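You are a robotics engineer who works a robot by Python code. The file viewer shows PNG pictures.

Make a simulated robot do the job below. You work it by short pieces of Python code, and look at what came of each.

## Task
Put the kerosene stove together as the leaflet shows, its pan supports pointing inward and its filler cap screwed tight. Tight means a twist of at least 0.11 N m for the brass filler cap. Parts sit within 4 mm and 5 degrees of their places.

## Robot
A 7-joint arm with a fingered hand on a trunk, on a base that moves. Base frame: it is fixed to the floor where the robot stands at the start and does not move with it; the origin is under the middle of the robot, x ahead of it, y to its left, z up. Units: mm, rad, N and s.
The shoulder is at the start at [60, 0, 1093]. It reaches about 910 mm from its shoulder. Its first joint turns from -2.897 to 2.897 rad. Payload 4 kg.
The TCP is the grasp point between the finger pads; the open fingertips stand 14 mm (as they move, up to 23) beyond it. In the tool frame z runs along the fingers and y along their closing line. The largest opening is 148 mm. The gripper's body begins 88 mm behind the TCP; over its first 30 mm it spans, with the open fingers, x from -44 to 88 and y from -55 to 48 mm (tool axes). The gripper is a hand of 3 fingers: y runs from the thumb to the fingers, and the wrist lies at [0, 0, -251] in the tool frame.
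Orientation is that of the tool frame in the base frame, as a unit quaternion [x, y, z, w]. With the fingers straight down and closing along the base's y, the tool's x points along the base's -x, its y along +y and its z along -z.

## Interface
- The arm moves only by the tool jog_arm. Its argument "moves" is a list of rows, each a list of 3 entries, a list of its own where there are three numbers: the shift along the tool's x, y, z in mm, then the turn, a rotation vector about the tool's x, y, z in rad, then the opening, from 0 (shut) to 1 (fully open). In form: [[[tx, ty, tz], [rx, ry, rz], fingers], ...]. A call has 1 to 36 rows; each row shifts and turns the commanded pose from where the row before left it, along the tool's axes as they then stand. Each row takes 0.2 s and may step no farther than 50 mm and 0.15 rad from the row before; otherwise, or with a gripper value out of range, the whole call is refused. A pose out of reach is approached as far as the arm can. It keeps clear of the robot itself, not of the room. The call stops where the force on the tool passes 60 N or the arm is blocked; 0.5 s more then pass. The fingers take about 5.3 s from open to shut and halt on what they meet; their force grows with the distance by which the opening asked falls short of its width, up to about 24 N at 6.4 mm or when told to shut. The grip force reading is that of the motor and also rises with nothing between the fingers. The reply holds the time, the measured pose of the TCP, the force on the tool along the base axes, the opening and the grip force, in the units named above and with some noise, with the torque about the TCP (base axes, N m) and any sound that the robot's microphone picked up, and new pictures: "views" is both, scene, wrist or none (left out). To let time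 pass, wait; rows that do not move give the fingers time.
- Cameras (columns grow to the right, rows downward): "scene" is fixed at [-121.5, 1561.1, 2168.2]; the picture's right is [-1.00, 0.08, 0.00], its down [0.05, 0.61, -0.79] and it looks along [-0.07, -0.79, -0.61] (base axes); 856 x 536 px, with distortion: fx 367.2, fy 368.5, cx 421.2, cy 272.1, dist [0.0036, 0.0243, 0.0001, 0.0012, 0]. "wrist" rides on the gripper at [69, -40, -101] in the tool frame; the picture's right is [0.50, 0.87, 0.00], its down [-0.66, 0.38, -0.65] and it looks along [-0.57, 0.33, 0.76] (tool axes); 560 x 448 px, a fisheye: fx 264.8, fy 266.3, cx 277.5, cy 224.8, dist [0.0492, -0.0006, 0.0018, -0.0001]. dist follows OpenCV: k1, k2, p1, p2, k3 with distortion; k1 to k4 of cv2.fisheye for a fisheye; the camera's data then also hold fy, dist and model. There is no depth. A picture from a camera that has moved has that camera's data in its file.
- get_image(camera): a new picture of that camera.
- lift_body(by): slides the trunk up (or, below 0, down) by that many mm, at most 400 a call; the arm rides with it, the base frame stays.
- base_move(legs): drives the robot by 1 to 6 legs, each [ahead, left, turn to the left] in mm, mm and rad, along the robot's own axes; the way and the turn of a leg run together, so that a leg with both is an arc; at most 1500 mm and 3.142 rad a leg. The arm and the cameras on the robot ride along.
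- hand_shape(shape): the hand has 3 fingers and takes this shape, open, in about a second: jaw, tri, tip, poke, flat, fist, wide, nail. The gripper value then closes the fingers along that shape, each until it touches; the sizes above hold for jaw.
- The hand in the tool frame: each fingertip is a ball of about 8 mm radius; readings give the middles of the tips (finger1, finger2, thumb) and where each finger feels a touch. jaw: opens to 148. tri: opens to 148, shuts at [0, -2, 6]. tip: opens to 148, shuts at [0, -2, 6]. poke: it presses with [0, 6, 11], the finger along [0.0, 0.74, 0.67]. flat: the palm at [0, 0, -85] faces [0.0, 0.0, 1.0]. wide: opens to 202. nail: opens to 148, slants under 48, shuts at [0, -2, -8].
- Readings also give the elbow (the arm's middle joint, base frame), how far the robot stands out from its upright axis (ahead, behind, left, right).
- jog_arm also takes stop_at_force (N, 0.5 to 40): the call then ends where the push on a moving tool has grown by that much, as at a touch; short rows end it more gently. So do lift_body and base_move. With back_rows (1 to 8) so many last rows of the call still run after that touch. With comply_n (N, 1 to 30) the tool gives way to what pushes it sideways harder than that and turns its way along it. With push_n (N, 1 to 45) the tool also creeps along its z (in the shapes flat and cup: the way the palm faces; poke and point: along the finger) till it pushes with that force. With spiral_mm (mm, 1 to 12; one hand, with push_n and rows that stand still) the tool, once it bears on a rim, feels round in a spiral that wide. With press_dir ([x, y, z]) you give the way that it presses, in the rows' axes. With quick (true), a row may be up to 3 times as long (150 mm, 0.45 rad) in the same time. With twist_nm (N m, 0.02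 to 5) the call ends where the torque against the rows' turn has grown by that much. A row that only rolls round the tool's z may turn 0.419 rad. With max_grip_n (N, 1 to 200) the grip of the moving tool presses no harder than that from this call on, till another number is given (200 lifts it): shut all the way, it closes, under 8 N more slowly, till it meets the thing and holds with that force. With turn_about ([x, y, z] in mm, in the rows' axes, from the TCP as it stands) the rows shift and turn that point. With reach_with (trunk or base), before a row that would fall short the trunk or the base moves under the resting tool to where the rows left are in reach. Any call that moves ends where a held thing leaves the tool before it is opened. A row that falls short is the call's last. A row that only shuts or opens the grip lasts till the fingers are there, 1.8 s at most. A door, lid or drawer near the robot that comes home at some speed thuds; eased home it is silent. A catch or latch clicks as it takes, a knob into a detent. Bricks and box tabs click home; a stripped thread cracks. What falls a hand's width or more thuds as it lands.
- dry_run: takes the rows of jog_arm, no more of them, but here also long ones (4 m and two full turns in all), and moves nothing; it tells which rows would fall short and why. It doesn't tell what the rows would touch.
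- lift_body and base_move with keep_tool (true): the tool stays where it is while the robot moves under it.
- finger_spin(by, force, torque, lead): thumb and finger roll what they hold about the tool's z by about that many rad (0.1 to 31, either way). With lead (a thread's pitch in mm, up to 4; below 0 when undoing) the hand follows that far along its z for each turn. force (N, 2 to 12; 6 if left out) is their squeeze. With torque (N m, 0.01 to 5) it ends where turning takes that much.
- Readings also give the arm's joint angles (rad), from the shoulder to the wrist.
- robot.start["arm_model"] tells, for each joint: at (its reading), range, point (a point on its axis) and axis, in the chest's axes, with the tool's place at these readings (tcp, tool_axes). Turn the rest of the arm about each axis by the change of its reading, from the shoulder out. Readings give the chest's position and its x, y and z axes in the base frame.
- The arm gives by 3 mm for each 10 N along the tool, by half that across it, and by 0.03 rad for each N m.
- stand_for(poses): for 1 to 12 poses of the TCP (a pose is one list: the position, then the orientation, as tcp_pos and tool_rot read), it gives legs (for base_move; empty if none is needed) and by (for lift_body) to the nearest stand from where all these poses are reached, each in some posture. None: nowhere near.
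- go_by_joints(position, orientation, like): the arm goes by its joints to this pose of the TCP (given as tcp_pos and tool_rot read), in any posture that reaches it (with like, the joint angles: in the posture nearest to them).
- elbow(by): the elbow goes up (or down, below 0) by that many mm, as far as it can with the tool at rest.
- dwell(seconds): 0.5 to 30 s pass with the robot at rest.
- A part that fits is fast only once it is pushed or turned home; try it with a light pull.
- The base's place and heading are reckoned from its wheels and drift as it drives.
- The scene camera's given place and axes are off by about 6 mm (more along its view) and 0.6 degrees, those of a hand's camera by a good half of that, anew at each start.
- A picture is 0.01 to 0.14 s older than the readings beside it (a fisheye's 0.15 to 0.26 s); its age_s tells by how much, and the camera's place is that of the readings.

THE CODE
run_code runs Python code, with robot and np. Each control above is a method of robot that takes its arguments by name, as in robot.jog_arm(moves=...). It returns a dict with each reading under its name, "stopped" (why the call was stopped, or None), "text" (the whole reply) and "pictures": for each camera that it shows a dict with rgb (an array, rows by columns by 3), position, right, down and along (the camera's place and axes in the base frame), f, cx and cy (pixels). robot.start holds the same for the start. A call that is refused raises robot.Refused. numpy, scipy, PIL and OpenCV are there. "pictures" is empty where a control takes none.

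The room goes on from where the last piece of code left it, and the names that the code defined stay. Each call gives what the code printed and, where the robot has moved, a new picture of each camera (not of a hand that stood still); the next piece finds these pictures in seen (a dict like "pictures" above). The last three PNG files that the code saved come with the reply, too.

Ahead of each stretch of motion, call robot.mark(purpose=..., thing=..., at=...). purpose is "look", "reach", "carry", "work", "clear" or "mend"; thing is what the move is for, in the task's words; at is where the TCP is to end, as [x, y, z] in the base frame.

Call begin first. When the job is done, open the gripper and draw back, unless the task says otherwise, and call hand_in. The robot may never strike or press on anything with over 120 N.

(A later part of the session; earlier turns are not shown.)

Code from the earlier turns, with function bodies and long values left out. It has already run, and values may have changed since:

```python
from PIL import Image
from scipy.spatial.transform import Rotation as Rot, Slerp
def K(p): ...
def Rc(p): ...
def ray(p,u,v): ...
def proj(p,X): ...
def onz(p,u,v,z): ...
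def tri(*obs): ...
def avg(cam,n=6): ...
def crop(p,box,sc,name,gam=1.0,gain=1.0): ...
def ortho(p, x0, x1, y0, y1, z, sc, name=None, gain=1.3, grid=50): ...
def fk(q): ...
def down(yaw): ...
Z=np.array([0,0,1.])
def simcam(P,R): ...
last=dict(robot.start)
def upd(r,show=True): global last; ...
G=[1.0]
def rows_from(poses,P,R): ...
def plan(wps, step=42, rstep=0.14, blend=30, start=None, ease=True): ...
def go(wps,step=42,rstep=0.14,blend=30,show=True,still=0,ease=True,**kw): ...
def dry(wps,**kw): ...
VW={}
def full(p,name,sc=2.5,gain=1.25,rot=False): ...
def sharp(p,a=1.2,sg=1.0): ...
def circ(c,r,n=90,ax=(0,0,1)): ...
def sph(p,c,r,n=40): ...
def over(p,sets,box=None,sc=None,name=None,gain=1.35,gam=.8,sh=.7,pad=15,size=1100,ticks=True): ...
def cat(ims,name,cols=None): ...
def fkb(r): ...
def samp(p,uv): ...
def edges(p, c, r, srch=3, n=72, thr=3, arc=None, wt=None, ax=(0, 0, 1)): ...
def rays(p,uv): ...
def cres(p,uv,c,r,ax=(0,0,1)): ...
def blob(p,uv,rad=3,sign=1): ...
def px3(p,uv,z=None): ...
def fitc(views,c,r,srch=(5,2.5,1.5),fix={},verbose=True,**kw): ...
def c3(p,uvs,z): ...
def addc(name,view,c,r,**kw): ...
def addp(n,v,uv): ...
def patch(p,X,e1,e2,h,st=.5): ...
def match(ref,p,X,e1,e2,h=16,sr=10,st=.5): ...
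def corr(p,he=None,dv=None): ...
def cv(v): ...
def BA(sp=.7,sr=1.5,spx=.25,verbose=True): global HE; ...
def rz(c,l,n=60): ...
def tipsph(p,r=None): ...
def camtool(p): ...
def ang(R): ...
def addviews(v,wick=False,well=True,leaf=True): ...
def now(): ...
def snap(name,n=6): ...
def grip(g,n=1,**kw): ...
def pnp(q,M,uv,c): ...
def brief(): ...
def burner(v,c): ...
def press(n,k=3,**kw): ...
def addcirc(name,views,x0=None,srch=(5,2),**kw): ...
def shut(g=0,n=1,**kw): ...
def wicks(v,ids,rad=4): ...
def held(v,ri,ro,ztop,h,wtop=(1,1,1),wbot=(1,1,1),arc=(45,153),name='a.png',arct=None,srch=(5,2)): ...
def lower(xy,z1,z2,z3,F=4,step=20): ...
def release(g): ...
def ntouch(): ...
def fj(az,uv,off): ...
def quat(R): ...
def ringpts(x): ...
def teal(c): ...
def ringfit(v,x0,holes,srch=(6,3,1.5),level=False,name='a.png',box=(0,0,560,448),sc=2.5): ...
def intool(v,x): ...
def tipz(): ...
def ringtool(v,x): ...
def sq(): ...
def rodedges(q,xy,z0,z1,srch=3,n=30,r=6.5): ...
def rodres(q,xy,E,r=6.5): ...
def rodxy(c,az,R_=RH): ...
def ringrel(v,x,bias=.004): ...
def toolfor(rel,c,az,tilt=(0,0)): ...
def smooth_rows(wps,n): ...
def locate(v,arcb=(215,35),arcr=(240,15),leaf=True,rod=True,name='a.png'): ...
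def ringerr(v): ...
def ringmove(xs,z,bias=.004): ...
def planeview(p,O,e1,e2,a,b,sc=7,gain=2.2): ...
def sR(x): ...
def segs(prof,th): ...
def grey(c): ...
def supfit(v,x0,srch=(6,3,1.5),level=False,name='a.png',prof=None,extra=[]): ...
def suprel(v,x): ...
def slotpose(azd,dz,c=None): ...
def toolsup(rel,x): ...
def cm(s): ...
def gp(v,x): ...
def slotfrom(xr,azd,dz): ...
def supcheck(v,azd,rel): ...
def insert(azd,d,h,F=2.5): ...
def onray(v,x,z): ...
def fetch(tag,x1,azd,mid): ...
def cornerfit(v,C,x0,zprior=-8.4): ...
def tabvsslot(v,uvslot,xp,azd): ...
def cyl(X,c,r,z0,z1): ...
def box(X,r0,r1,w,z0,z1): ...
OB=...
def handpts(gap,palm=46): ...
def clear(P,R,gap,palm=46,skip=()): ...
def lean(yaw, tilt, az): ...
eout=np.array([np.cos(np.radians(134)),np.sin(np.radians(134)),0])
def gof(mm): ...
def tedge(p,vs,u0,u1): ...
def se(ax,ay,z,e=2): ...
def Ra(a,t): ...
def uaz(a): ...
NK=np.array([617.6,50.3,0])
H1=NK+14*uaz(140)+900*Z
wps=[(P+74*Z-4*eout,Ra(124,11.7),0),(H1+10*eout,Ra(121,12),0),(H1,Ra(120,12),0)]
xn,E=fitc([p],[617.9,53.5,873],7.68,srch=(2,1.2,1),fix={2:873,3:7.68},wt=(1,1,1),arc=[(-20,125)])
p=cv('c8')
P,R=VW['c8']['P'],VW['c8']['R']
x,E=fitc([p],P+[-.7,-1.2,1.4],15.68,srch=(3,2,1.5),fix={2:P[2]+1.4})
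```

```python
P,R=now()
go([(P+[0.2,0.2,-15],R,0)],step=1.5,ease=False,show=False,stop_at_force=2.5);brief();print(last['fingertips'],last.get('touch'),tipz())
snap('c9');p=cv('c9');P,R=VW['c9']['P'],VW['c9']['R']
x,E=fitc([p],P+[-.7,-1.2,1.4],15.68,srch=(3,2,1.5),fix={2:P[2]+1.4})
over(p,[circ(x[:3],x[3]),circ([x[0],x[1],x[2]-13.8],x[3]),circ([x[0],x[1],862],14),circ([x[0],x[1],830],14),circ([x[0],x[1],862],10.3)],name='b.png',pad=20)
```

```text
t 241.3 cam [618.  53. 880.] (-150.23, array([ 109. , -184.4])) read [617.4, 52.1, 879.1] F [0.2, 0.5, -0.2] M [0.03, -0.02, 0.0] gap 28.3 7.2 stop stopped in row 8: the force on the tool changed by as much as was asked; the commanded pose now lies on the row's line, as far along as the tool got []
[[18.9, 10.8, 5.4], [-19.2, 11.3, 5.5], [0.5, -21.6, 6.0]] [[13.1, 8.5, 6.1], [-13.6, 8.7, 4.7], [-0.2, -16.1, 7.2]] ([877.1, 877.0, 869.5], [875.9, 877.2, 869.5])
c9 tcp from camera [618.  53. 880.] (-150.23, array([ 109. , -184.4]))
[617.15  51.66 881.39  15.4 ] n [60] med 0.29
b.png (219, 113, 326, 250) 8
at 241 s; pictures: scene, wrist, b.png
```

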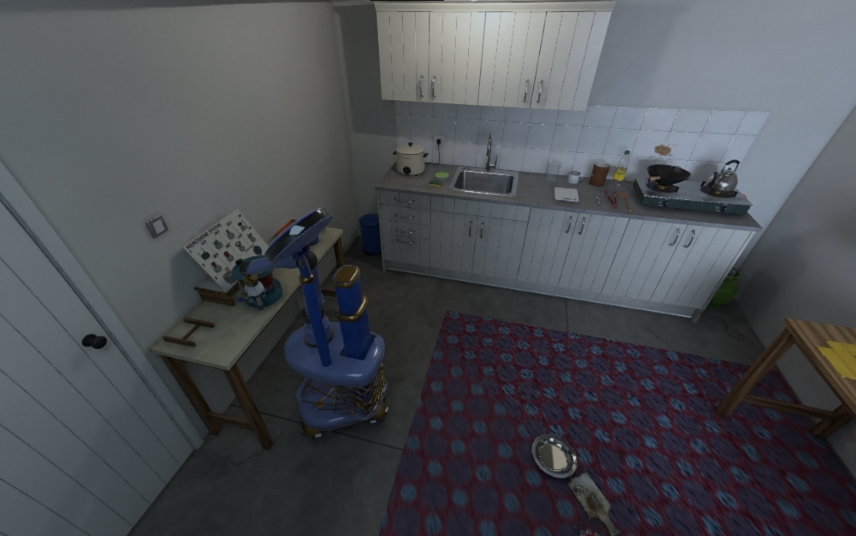

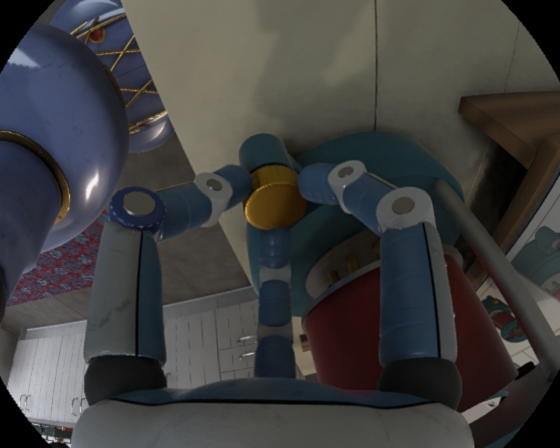

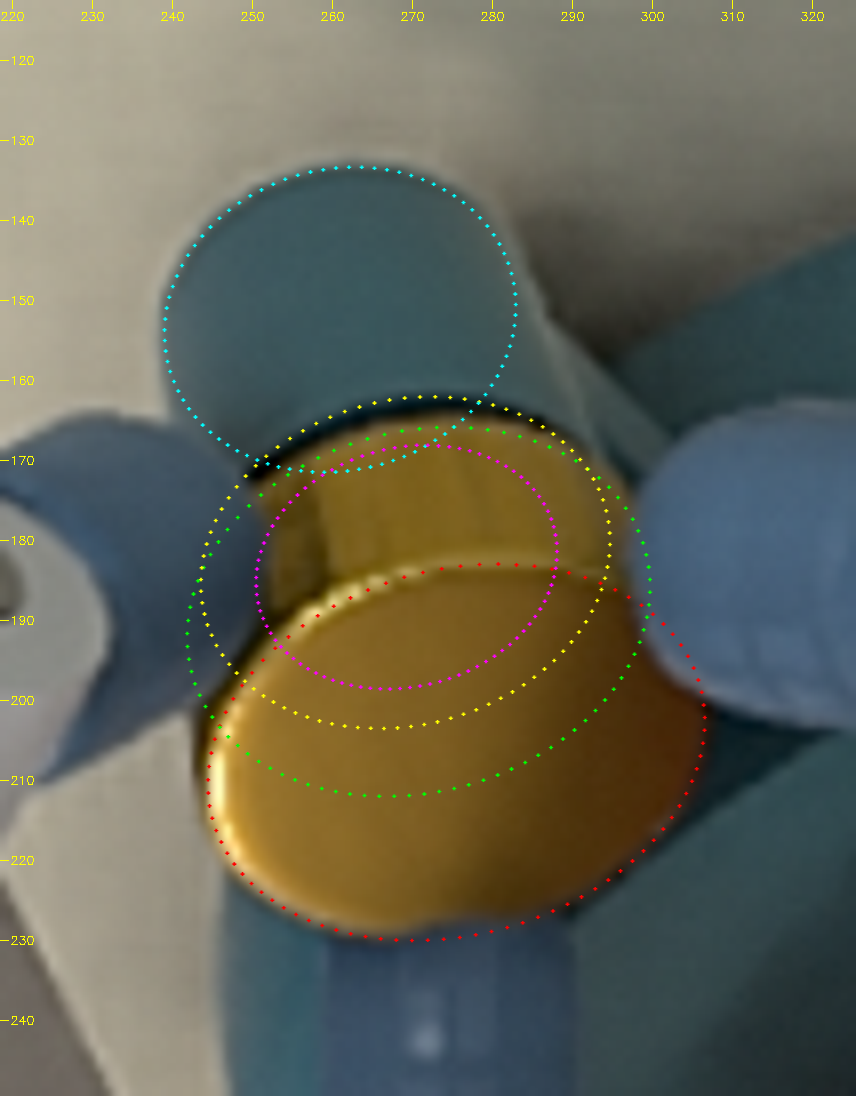

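```python
def clear2(P,R,gap):
    o=clear(P-[0,0,1.5],R,gap,palm=34,skip=('cap','neck','filler'))
    for az in (30,150):
        X=np.array([P+[0,0,1.5]+R@(30*uaz(az)+[0,0,-z]) for z in range(92,130,2)])
        o+=[(round(float(OB[k](X).min()-18),1),'corner%d'%az,k) for k in ('ring','sup')]
    return sorted(o)[:3]
P,R=now();CT=np.array([-0.3,0,6.]);C=P+R@CT;print(C)
for a,t,g in [(120,12,29),(70,12,29),(65,12,29),(146,14.5,42),(100,14.5,42),(55,14.5,42)]:
    Rr=Ra(a,t);print(a,t,clear2(C-Rr@CT,Rr,g))
TURN=[0.]
def yawof(): return ang(now()[1])[0]
def stroke(deg,rate=0.11,tw=0.12,push=2,still=0,ease=True,**kw):
    P,R=now();y0=ang(R)[0];dn=R.T@-Z;tot=np.radians(deg);n=1
    while True:
        wv=np.array([min(1,(i+1)/2,(n-i)/2) for i in range(n)]) if ease else np.ones(n)
        if wv.sum()*rate>=tot: break
        n+=1
    rows=[[[0,0,0],(dn*tot*w/wv.sum()).tolist(),0] for w in wv]+[[[0,0,0],[0,0,0],0]]*still
    if push: kw.update(push_n=push,press_dir=dn.tolist())
    upd(robot.jog_arm(moves=rows,turn_about=CT.tolist(),twist_nm=tw,**kw),False);brief()
    TURN[0]+=(y0-yawof()+180)%360-180;print('turned',round(TURN[0],1),'a',(yawof()+270)%360,last['fingertips'],last.get('touch'))
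robot.mark(purpose='work',thing='brass filler cap',at=(P-3*Z).tolist())
stroke(50,rate=0.09)
snap('c10')
cat([crop(sharp(VW[v],.7),(215,110,335,250),5,'/tmp/x.bmp',gain=1.6) for v in ('c9','c10')],'b.png')
```

```text
[618.353  51.713 874.129]
120 12 [(11.9, 'corner150', 'ring'), (15.9, 'f2', 'tank'), (16.2, 'palm', 'ring')]
70 12 [(6.3, 'corner30', 'ring'), (14.0, 'f1', 'tank'), (14.2, 'palm', 'ring')]
65 12 [(3.9, 'corner30', 'ring'), (13.0, 'palm', 'ring'), (13.4, 'f1', 'tank')]
146 14.5 [(4.2, 'corner150', 'ring'), (11.4, 'f2', 'tank'), (15.0, 'f2', 'shield')]
100 14.5 [(19.9, 'f1', 'tank'), (20.1, 'f2', 'tank'), (21.3, 'f2', 'pipe')]
55 14.5 [(3.6, 'corner30', 'ring'), (11.3, 'f1', 'tank'), (14.8, 'f1', 'shield')]
t 243.9 cam [618.   51.5 879.4] (159.38, array([ -73.2, -206.7])) read [619.7, 51.3, 879.3] F [3.2, 0.5, 2.8] M [0.07, -0.02, 0.02] gap 27.1 7.0 stop None []
turned 50.4 a 69.38 [[18.9, 10.8, 5.4], [-19.2, 11.3, 5.5], [0.5, -21.6, 6.0]] [[13.6, 8.1, 6.3], [-14.9, 8.1, 4.9], [-0.2, -16.6, 6.8]]
c10 tcp from camera [618.   51.5 879.4] (159.38, array([ -73.2, -206.7]))
Traceback (most recent call last):
  File "code108", line 25, in <module>
    cat([crop(sharp(VW[v],.7),(215,110,335,250),5,'/tmp/x.bmp',gain=1.6) for v in ('c9','c10')],'b.png')
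    ~~~^^^^^^^^^^^^^^^^^^^^^^^^^^^^^^^^^^^^^^^^^^^^^^^^^^^^^^^^^^^^^^^^^^^^^^^^^^^^^^^^^^^^^^^^^^^^^^^^^
  File "code9", line 32, in cat
    Hs=[max(a.shape[0] for a in r) for r in rows];W=max(sum(a.shape[1] for a in r) for r in rows)
        ~~~^^^^^^^^^^^^^^^^^^^^^^^
  File "code9", line 32, in <genexpr>
    Hs=[max(a.shape[0] for a in r) for r in rows];W=max(sum(a.shape[1] for a in r) for r in rows)
            ^^^^^^^
AttributeError: 'Image' object has no attribute 'shape'. Did you mean: 'save'?
at 244 s; pictures: scene, wrist
```

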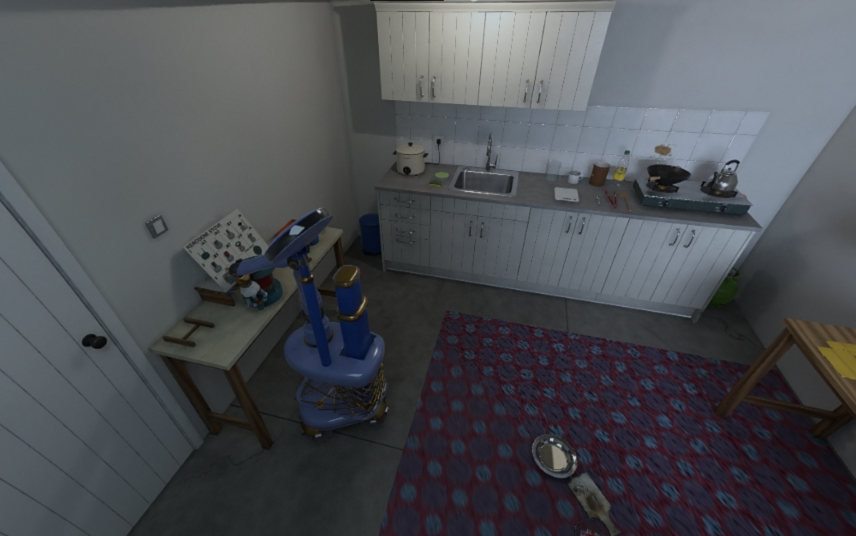

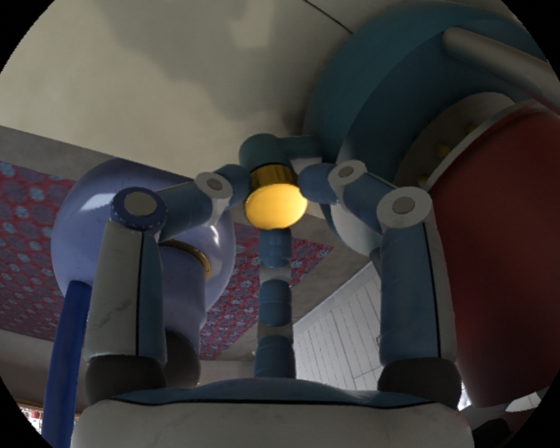

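```python
def capcheck(v,name='b.png'):
    p=cv(v);P,R=VW[v]['P'],VW[v]['R']
    x,E=fitc([p],P+R@np.array([-0.3,0,6])+7.3*Z,15.5,srch=(4,2,1.5),fix={3:15.5},verbose=False)
    b,E=fitc([p],[x[0],x[1],830],14,srch=(4,2,1.5),fix={2:830,3:14},arc=[((ang(R)[0]+210-80)%360,(ang(R)[0]+210+80)%360)],verbose=False)
    print(v,'cap top',x.round(1),'rel tcp',(x[:3]-P).round(1),'filler bottom',b.round(1))
    return over(p,[circ(x[:3],x[3]),circ(x[:3]-13.8*Z,x[3]),circ(b[:3]+32*Z,14),circ(b[:3],14)],box=(215,115,335,250),sc=5,name=name)
Image.fromarray(np.hstack([capcheck(v,None) for v in ('c9','c10')])).save('b.png')
```

```text
c9 cap top [617.   51.1 880.8  15.5] rel tcp [-1.  -1.9  0.8] filler bottom [617.4  52.  830.   14. ]
c10 cap top [614.5  50.2 878.4  15.5] rel tcp [-3.5 -1.3 -1.1] filler bottom [617.1  51.4 830.   14. ]
at 244 s; pictures: b.png
```

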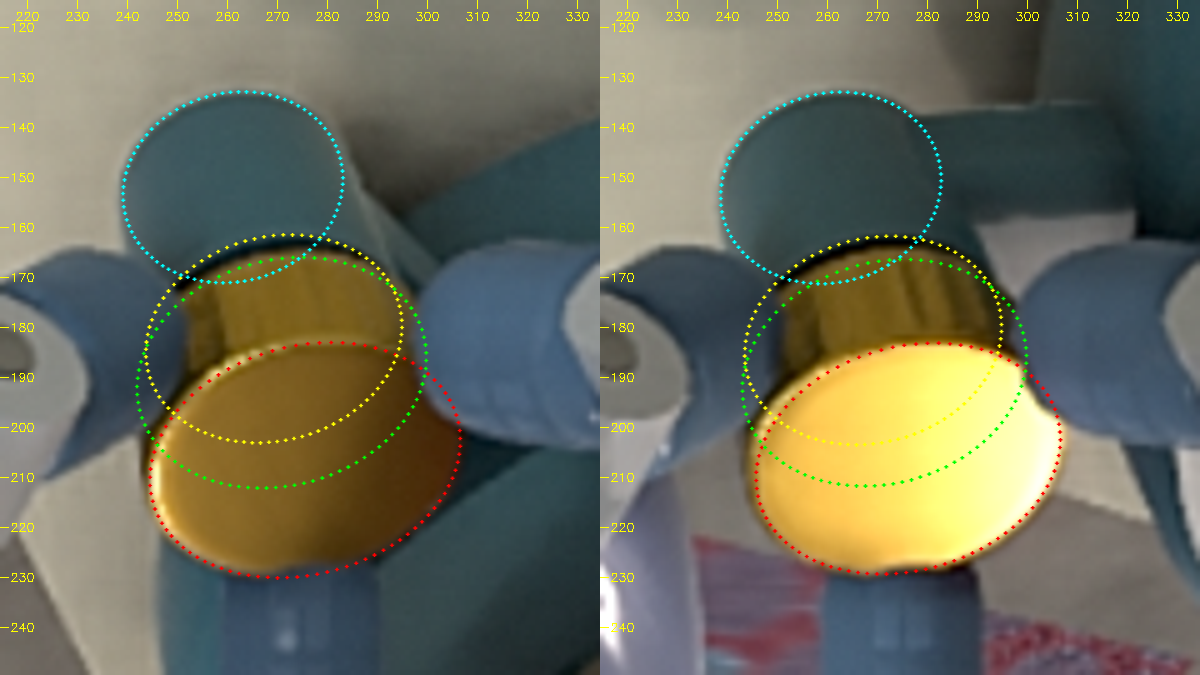

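```python
def back(a1=145,t1=14.5,corr_=(0,0,0),g=0.265,grip=7):
    P,R=now();C=P+R@CT;a0=(ang(R)[0]+270)%360;t0=np.degrees(np.arccos(-R[2,2]))
    n=1
    while True:
        wv=np.array([min(1,(i+1)/2,(n-i)/2) for i in range(n)])
        if wv.sum()*0.14>=np.radians(abs(a1-a0)): break
        n+=1
    us=np.cumsum(wv)/wv.sum();E0=Rot.from_matrix(R@Ra(a0,t0).T).as_rotvec();poses=[]
    for u in us:
        Rr=Rot.from_rotvec(E0*(1-u)).as_matrix()@Ra(a0+(a1-a0)*u,t0+(t1-t0)*u);poses.append((C+np.array(corr_)*u-Rr@CT,Rr,g))
    poses[-1]=(*poses[-1][:2],0.235)
    rows=[[[0,0,0],[0,0,0],g]]+rows_from(poses,P,R)+[[[0,0,0],[0,0,0],0]]
    G[0]=0;upd(robot.jog_arm(moves=rows,max_grip_n=grip),False);brief();print(last['fingertips'],last.get('touch'),tipz())
back(corr_=(0.5,0.1,0.2))
snap('c11');a1_=capcheck('c11')
```

```text
t 249.3 cam [617.5  52.9 878.2] (-124.79, array([ 201. , -136.6])) read [618.7, 52.7, 878.2] F [-0.3, 1.4, 0.4] M [0.03, 0.01, -0.01] gap 29.6 4.9 stop None []
[[18.9, 10.0, 5.7], [-20.2, 10.8, 4.8], [0.3, -22.7, 6.3]] [[13.0, 8.6, 5.8], [-14.0, 8.5, 4.7], [0.8, -16.0, 7.0]] ([875.2, 876.2, 866.6], [874.7, 875.7, 867.6])
c11 tcp from camera [617.6  52.9 878.2] (-124.79, array([ 201. , -136.6]))
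c11 cap top [616.7  52.3 881.2  15.5] rel tcp [-0.8 -0.7  3. ] filler bottom [616.9  51.9 830.   14. ]
b.png (215, 115, 335, 250) 5
at 249 s; pictures: scene, wrist, b.png
```

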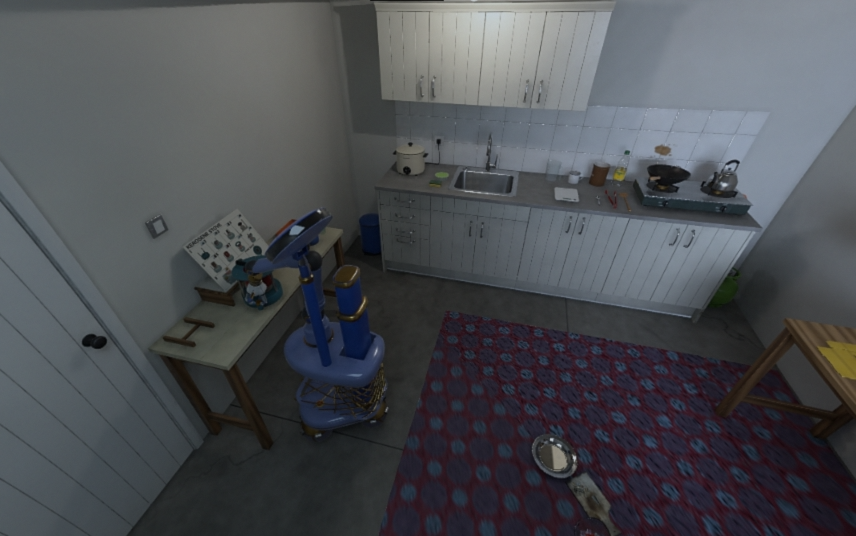

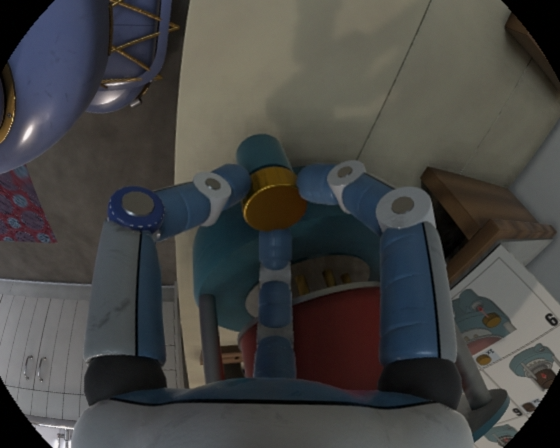

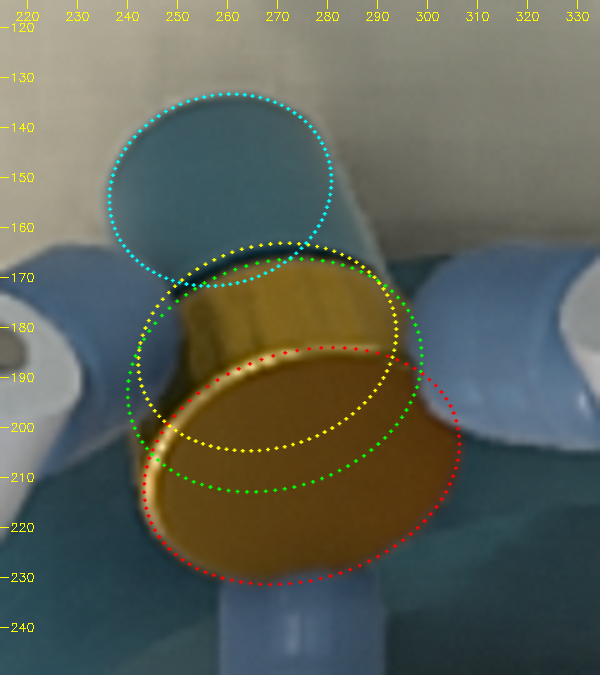

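```python
stroke(88,rate=0.12)
snap('c12');a1_=capcheck('c12')
```

```text
t 252.6 cam [618.7  52.1 877.7] (147.32, array([-126.8, -206. ])) read [620.1, 51.7, 878.2] F [1.7, -0.4, 2.9] M [0.06, -0.01, 0.02] gap 29.5 7.0 stop None []
turned 138.3 a 57.31999999999999 [[18.9, 10.0, 5.7], [-19.6, 11.3, 4.3], [0.3, -22.7, 6.3]] [[14.1, 6.3, 5.9], [-15.1, 8.8, 4.8], [-0.3, -16.3, 6.7]]
c12 tcp from camera [618.7  52.1 877.7] (147.32, array([-126.8, -206. ]))
c12 cap top [616.9  52.3 880.6  15.5] rel tcp [-1.8  0.2  2.8] filler bottom [617.3  52.5 830.   14. ]
b.png (215, 115, 335, 250) 5
at 253 s; pictures: scene, wrist, b.png
```

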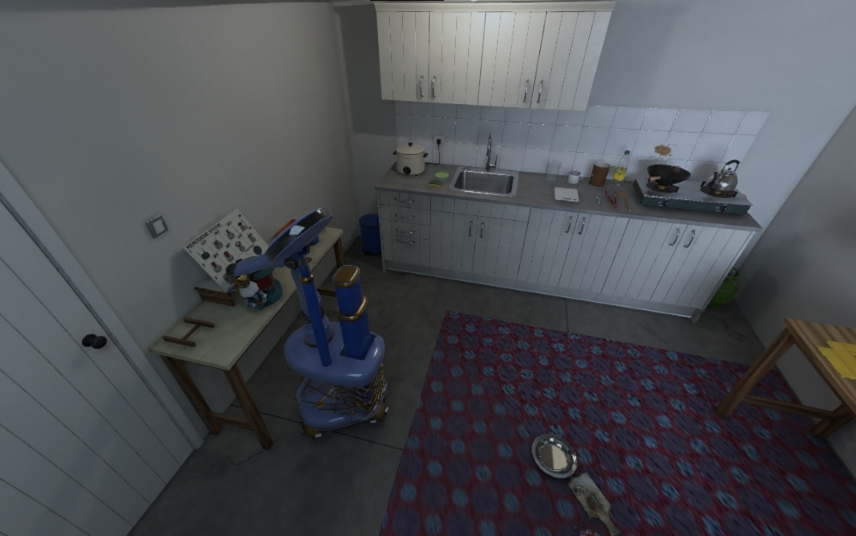

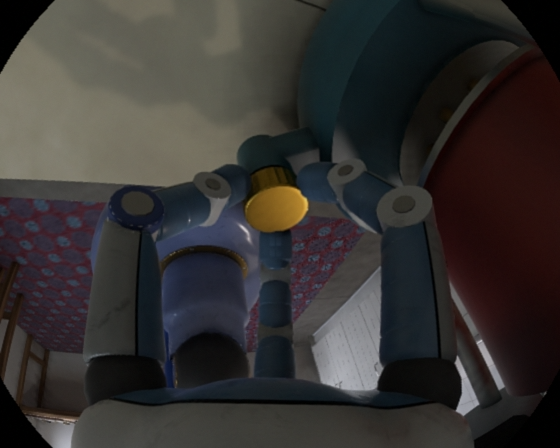

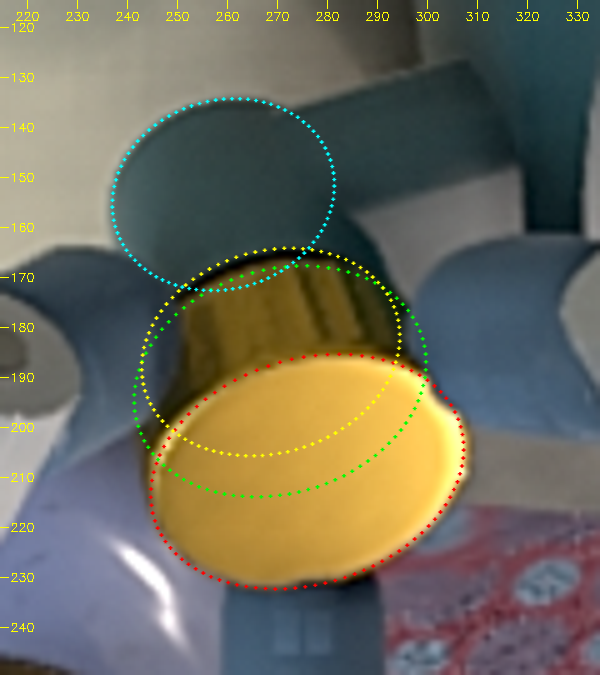

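```python
back(corr_=(0.2,0.1,0.8))
stroke(88,rate=0.12)
snap('c13');a1_=capcheck('c13')
```

```text
t 257.3 cam [618.2  52.9 876.1] (-125.27, array([ 205. , -145.2])) read [618.3, 52.4, 877.4] F [-0.1, -0.4, 0.2] M [-0.01, 0.05, -0.01] gap 31.6 5.4 stop None []
[[18.5, 10.6, 4.7], [-20.0, 10.8, 4.6], [0.4, -23.0, 5.4]] [[13.0, 8.1, 5.1], [-14.8, 8.0, 4.6], [-1.0, -16.4, 6.6]] ([874.2, 874.3, 865.1], [873.2, 873.6, 865.6])
t 260.6 cam [619.6  51.6 875.9] (146.87, array([-135.2, -212.6])) read [621.2, 51.7, 874.8] F [0.0, -1.4, 1.5] M [0.02, 0.02, 0.01] gap 33.0 6.9 stop None []
turned 226.1 a 56.870000000000005 [[17.9, 11.1, 4.9], [-18.9, 11.4, 4.0], [0.1, -21.9, 5.1]] [[12.8, 8.9, 4.3], [-15.2, 9.4, 4.7], [-0.7, -16.6, 5.9]]
c13 tcp from camera [619.6  51.6 875.9] (146.87, array([-135.2, -212.6]))
c13 cap top [617.7  52.6 880.2  15.5] rel tcp [-1.9  1.1  4.4] filler bottom [617.7  52.7 830.   14. ]
b.png (215, 115, 335, 250) 5
at 261 s; pictures: scene, wrist, b.png
```

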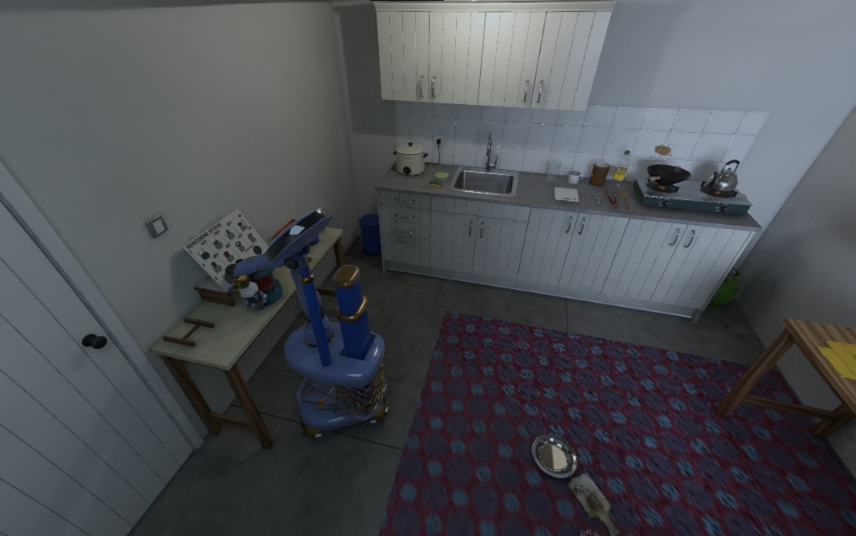

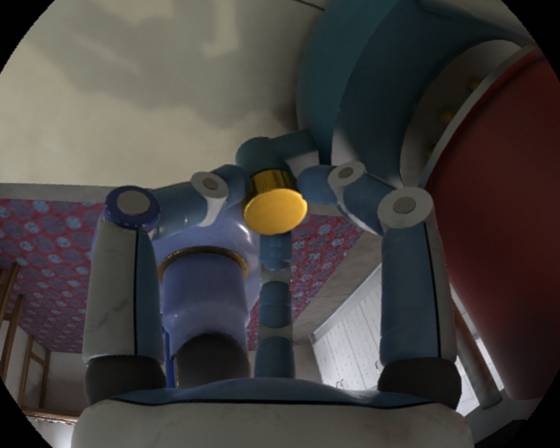

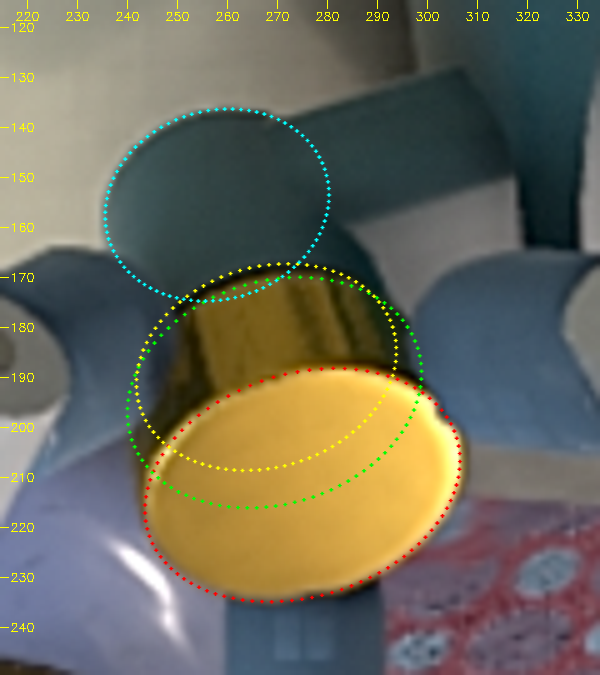

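```python
def stroke(deg,rate=0.11,tw=0.12,pitch=2.5,still=0,ease=True,**kw):
    P,R=now();y0=ang(R)[0];dn=R.T@-Z;tot=np.radians(deg);n=1
    while True:
        wv=np.array([min(1,(i+1)/2,(n-i)/2) for i in range(n)]) if ease else np.ones(n)
        if wv.sum()*rate>=tot: break
        n+=1
    rows=[[(dn*pitch*deg/360*w/wv.sum()).tolist(),(dn*tot*w/wv.sum()).tolist(),0] for w in wv]+[[[0,0,0],[0,0,0],0]]*still
    upd(robot.jog_arm(moves=rows,turn_about=CT.tolist(),twist_nm=tw,**kw),False);brief()
    TURN[0]+=(y0-yawof()+180)%360-180;print('turned',round(TURN[0],1),'a',round((yawof()+270)%360,1),last['fingertips'],last.get('touch'))
back(corr_=(-0.3,-0.1,2.4),t1=14.2,a1=143)
stroke(86,rate=0.1,max_grip_n=10)
snap('c14');a1_=capcheck('c14')
```

```text
t 264.9 cam [618.1  52.2 877. ] (-127.11, array([ 197.8, -142.4])) read [619.4, 51.9, 878.0] F [-0.7, 0.0, 0.3] M [0.0, 0.04, 0.04] gap 33.0 5.2 stop None []
[[19.4, 11.3, 4.6], [-19.1, 11.0, 5.9], [-0.5, -23.1, 5.2]] [[13.0, 6.6, 4.4], [-15.0, 7.5, 4.5], [1.1, -16.3, 7.3]] ([875.4, 873.8, 866.3], [874.4, 874.3, 865.9])
t 268.8 cam [619.8  52.1 876.8] (146.93, array([-134.6, -213.7])) read [620.0, 52.5, 876.7] F [-1.0, -0.2, 0.5] M [0.08, -0.03, 0.02] gap 32.4 9.5 stop None []
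turned 312.1 a 56.9 [[18.0, 10.4, 5.3], [-18.2, 12.0, 5.0], [-0.5, -22.1, 5.6]] [[12.9, 7.9, 4.8], [-15.0, 8.5, 5.3], [1.2, -17.3, 6.7]]
c14 tcp from camera [619.8  52.1 876.8] (146.93, array([-134.6, -213.7]))
c14 cap top [617.1  52.8 879.   15.5] rel tcp [-2.8  0.7  2.2] filler bottom [618.   52.8 830.   14. ]
b.png (215, 115, 335, 250) 5
at 269 s; pictures: scene, wrist, b.png
```

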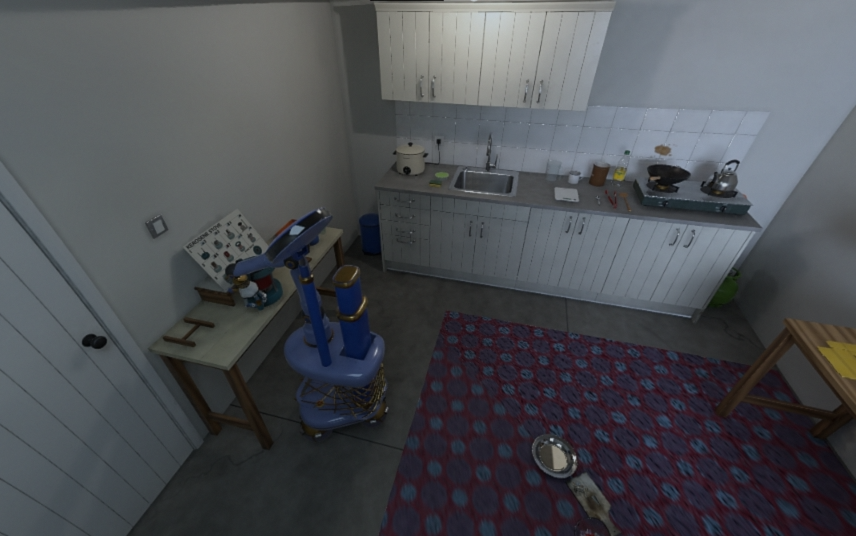

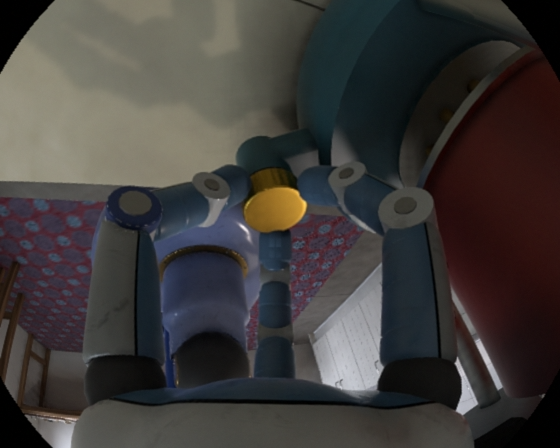

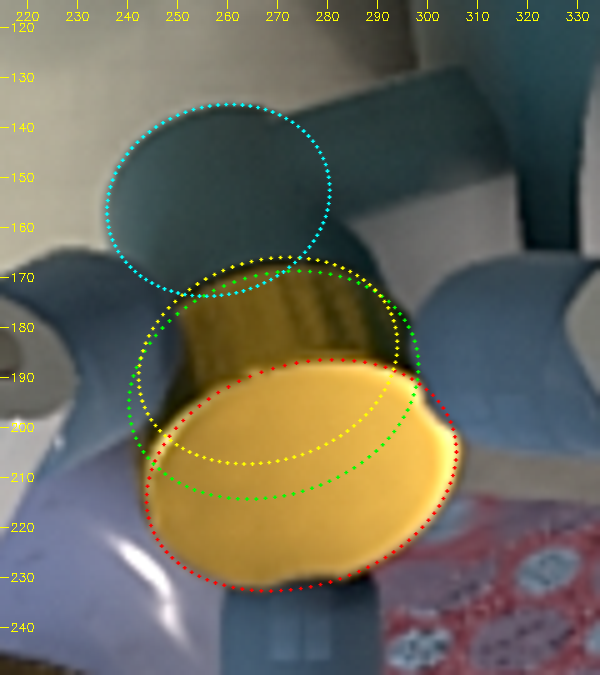

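```python
back(corr_=(-0.3,-0.1,0.4),t1=14.2,a1=143)
stroke(86,rate=0.1,max_grip_n=10)
snap('c15');a1_=capcheck('c15')
```

```text
t 273.1 cam [616.5  52.4 875.3] (-127.15, array([ 199.6, -146.6])) read [618.2, 51.6, 876.8] F [0.7, -0.4, 0.4] M [0.01, -0.04, 0.02] gap 34.3 4.6 stop None []
[[18.6, 11.0, 4.9], [-20.2, 12.2, 5.0], [0.1, -22.7, 4.6]] [[14.2, 7.5, 5.0], [-14.7, 9.5, 4.2], [-0.7, -17.0, 6.3]] ([873.3, 873.4, 865.2], [872.3, 873.5, 864.9])
t 276.9 cam [618.7  52.4 877.2] (146.82, array([-136. , -206.1])) read [620.6, 51.5, 876.3] F [-3.7, -0.1, -0.3] M [0.0, 0.01, -0.03] gap 32.5 10.0 stop None []
turned 398.1 a 56.8 [[18.0, 11.4, 4.9], [-18.4, 10.7, 5.5], [-0.7, -22.0, 5.1]] [[13.2, 7.9, 4.0], [-14.8, 8.6, 5.0], [-0.3, -16.5, 6.0]]
c15 tcp from camera [618.7  52.4 877.2] (146.82, array([-136. , -206.1]))
c15 cap top [616.4  53.  879.3  15.5] rel tcp [-2.3  0.6  2.1] filler bottom [616.6  53.3 830.   14. ]
b.png (215, 115, 335, 250) 5
at 277 s; pictures: scene, wrist, b.png
```

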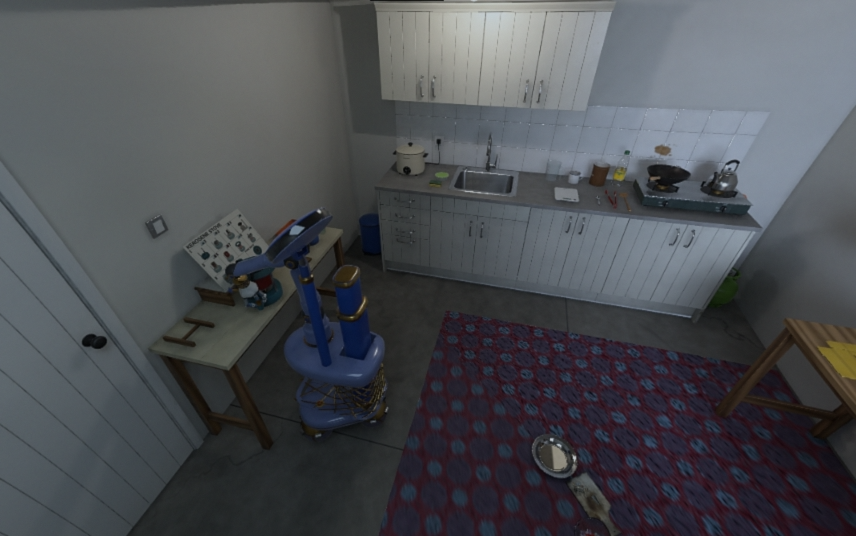

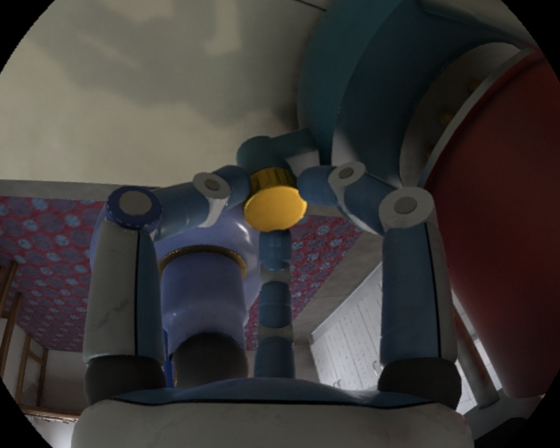

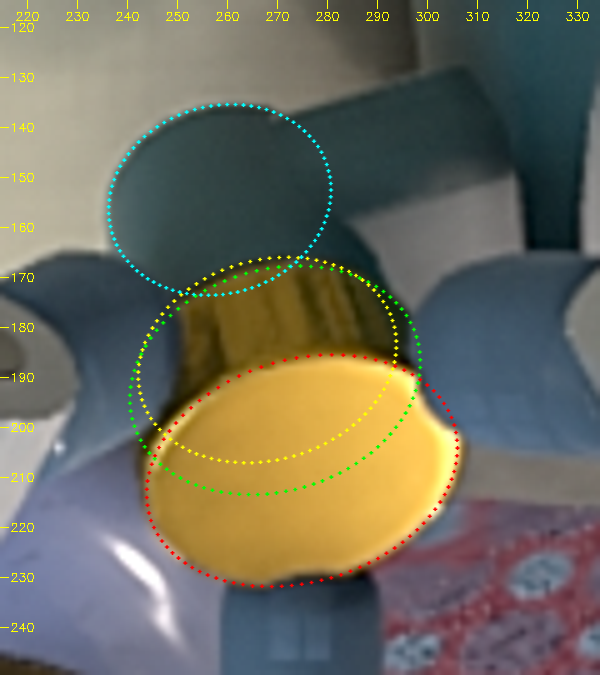

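```python
back(corr_=(-0.7,-0.1,0.1),t1=14.0,a1=142)
stroke(84,rate=0.1,max_grip_n=10)
snap('c16');a1_=capcheck('c16')
```

```text
t 281.5 cam [616.4  52.6 877. ] (-127.97, array([ 191.5, -150.7])) read [617.7, 52.2, 877.6] F [0.0, 0.6, -0.1] M [0.03, 0.01, 0.02] gap 27.9 7.3 stop None []
[[20.0, 10.3, 6.2], [-19.0, 10.8, 6.3], [-1.0, -22.3, 5.9]] [[12.7, 9.5, 6.1], [-13.9, 7.9, 5.3], [-0.4, -16.2, 6.7]] ([873.5, 873.6, 865.9], [873.4, 873.8, 866.6])
t 285.2 cam [619.2  51.9 876.4] (148.16, array([-126.7, -207. ])) read [620.6, 52.0, 876.8] F [2.1, 1.6, 0.0] M [0.06, -0.02, 0.04] gap 27.7 10.3 stop None []
turned 482.0 a 58.2 [[17.9, 10.6, 6.0], [-18.7, 10.3, 6.2], [-1.0, -22.3, 5.9]] [[12.8, 7.7, 4.5], [-14.8, 7.5, 4.9], [-0.9, -16.7, 6.3]]
c16 tcp from camera [619.2  51.9 876.4] (148.16, array([-126.7, -207. ]))
c16 cap top [617.   52.6 877.6  15.5] rel tcp [-2.3  0.8  1.2] filler bottom [618.  53. 830.  14.]
b.png (215, 115, 335, 250) 5
at 285 s; pictures: scene, wrist, b.png
```

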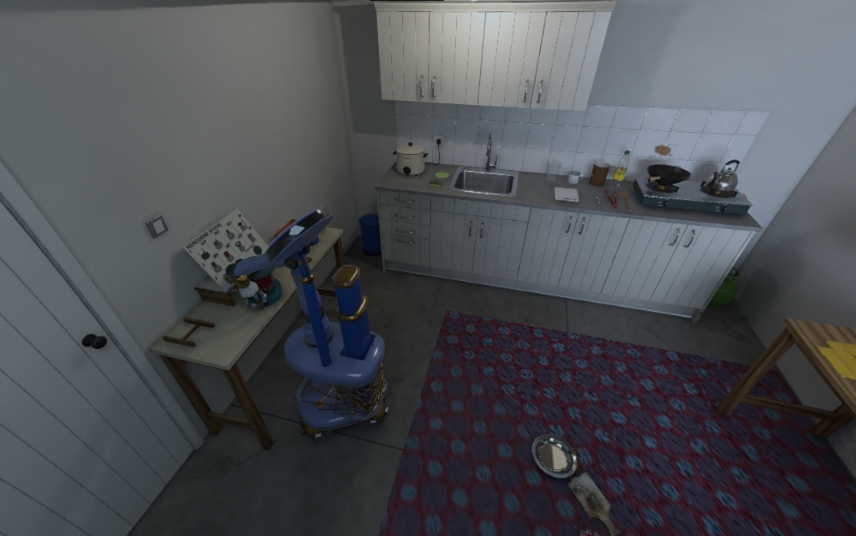

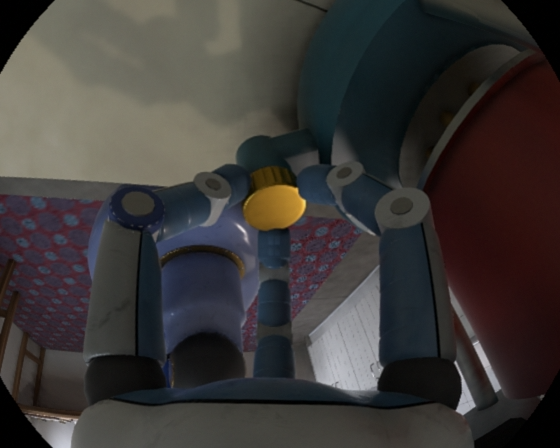

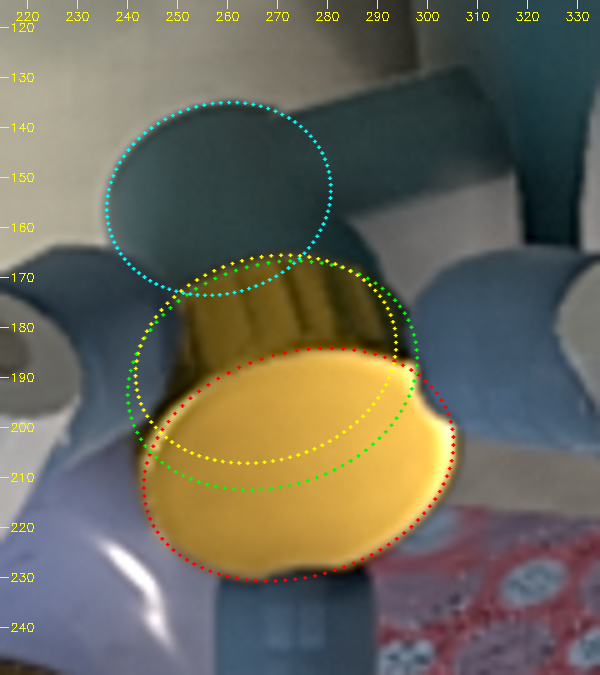

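```python
back(corr_=(0,0.1,-0.1),t1=13.7,a1=141)
stroke(82,rate=0.09,max_grip_n=10)
snap('c17');a1_=capcheck('c17')
```

```text
t 290.0 cam [616.9  51.7 876.8] (-129.1, array([ 185. , -149.3])) read [617.4, 51.3, 878.9] F [-0.4, -1.1, -1.0] M [0.06, 0.02, -0.02] gap 30.0 5.2 stop None []
[[19.9, 11.2, 4.9], [-17.8, 11.1, 6.2], [0.1, -23.3, 5.7]] [[15.1, 8.0, 3.8], [-13.6, 6.9, 5.3], [0.8, -16.7, 6.7]] ([874.7, 873.4, 865.7], [875.0, 873.3, 866.3])
t 293.8 cam [619.   52.3 877. ] (149.01, array([-126.2, -203.8])) read [619.4, 52.2, 876.8] F [-3.4, 2.2, 0.5] M [0.07, 0.01, 0.01] gap 29.5 9.4 stop None []
turned 563.9 a 59.0 [[18.7, 10.5, 4.8], [-18.1, 9.4, 6.2], [0.1, -23.3, 5.7]] [[13.9, 7.8, 3.7], [-13.9, 6.3, 4.5], [1.2, -18.4, 6.7]]
c17 tcp from camera [619.   52.3 877. ] (149.01, array([-126.2, -203.8]))
c17 cap top [617.2  52.5 876.5  15.5] rel tcp [-1.8  0.2 -0.5] filler bottom [619.  53. 830.  14.]
b.png (215, 115, 335, 250) 5
at 294 s; pictures: scene, wrist, b.png
```

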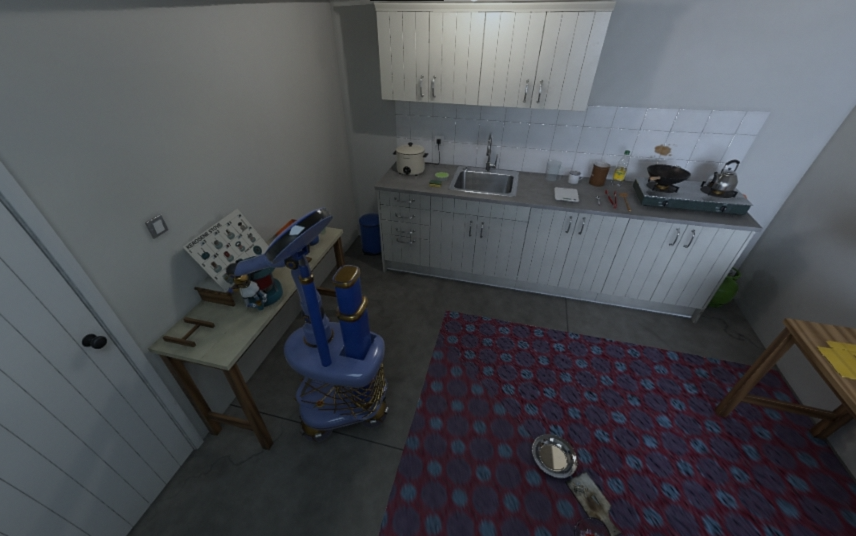

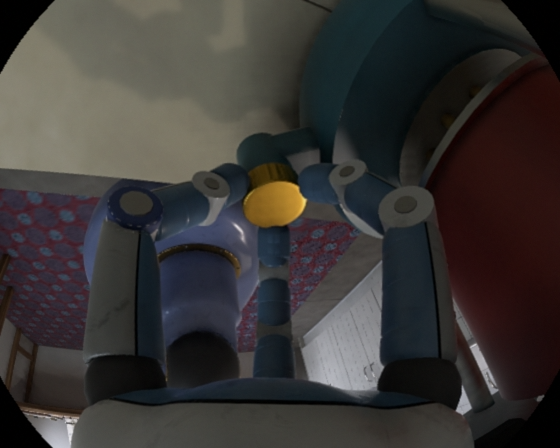

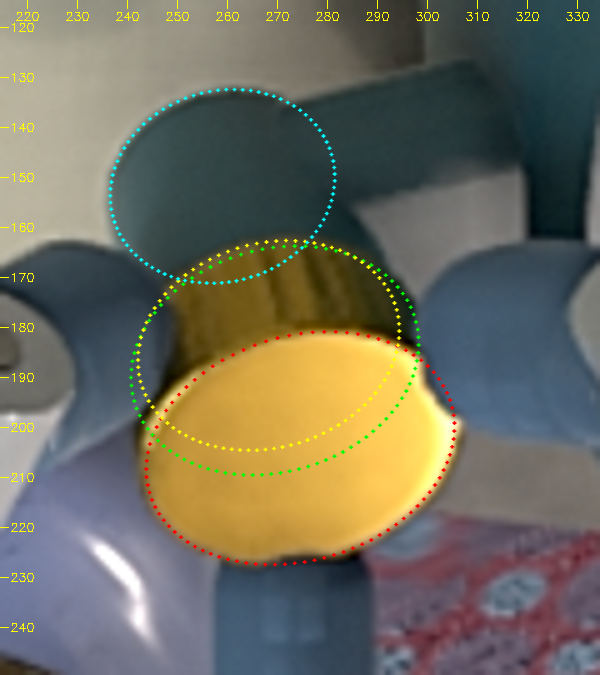

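```python
def caph(v):
    p=cv(v);P,R=VW[v]['P'],VW[v]['R'];az=ang(R)[0]+210
    b,E=fitc([p],[617.6,52.6,830],14,srch=(4,2,1.5),fix={2:830,3:14},wt=(1,1,1),arc=[((az-50)%360,(az+90)%360)],verbose=False)
    x,E=fitc([p],[b[0],b[1],879],15.5,srch=(3,2,1.5),fix={0:b[0],1:b[1],3:15.5},wt=(-1,-.5,1),arc=[((az-35)%360,(az+35)%360),((az+90)%360,(az+150)%360),((az+215)%360,(az+260)%360)],verbose=False)
    return x[2].round(2)
print([(v,caph(v)) for v in ('c10','c12','c13','c14','c15','c16','c17')])
Image.fromarray(np.vstack([np.hstack([np.array(crop(sharp(VW[v],.7),(235,128,312,200),6,'/tmp/x.bmp',gain=2.2)) for v in vs]) for vs in (('c12','c13','c14'),('c15','c16','c17'))])).save('b.png')
```

```text
[('c10', np.float64(881.13)), ('c12', np.float64(881.04)), ('c13', np.float64(880.28)), ('c14', np.float64(879.66)), ('c15', np.float64(879.6)), ('c16', np.float64(878.71)), ('c17', np.float64(878.41))]
at 294 s; pictures: b.png
```

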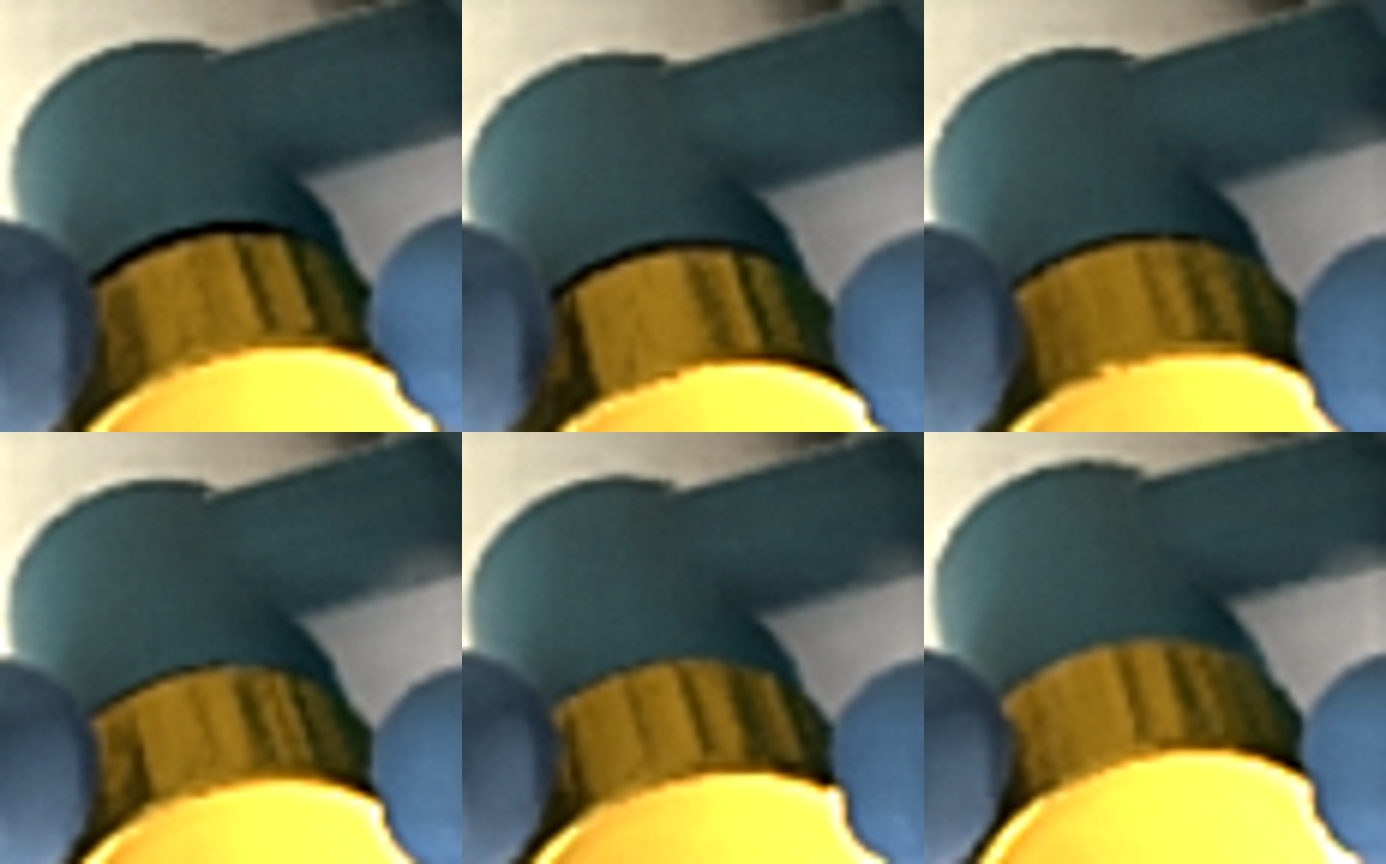

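```python
back(corr_=(-0.3,0.2,-1.2),t1=13.7,a1=142)
stroke(84,rate=0.1,pitch=2,max_grip_n=10)
snap('c18');a1_=capcheck('c18');print(caph('c18'))
```

```text
t 299.4 cam [616.4  51.5 876.5] (-128.25, array([ 191.8, -147.2])) read [617.0, 50.6, 877.2] F [0.1, 0.3, -0.2] M [0.0, -0.02, 0.01] gap 33.1 7.2 stop None []
[[18.7, 10.5, 4.8], [-18.3, 9.9, 5.2], [0.0, -21.8, 5.3]] [[14.4, 8.4, 3.9], [-13.0, 7.9, 4.0], [0.8, -17.4, 6.1]] ([874.5, 873.8, 866.1], [874.8, 874.5, 866.4])
t 302.9 cam [618.7  52.1 875. ] (148.09, array([-128.7, -201.8])) read [619.5, 51.9, 874.8] F [-0.5, 3.4, 0.7] M [0.09, 0.02, 0.05] gap 31.5 10.4 stop None []
turned 647.5 a 58.1 [[18.7, 10.5, 4.8], [-18.8, 10.2, 5.0], [0.0, -21.8, 5.3]] [[14.2, 8.0, 4.1], [-14.4, 7.9, 4.8], [0.2, -16.4, 7.1]]
c18 tcp from camera [618.8  52.1 875. ] (148.09, array([-128.7, -201.8]))
c18 cap top [616.8  52.4 875.7  15.5] rel tcp [-1.9  0.3  0.6] filler bottom [618.7  53.  830.   14. ]
b.png (215, 115, 335, 250) 5
877.69
at 303 s; pictures: scene, wrist, b.png
```

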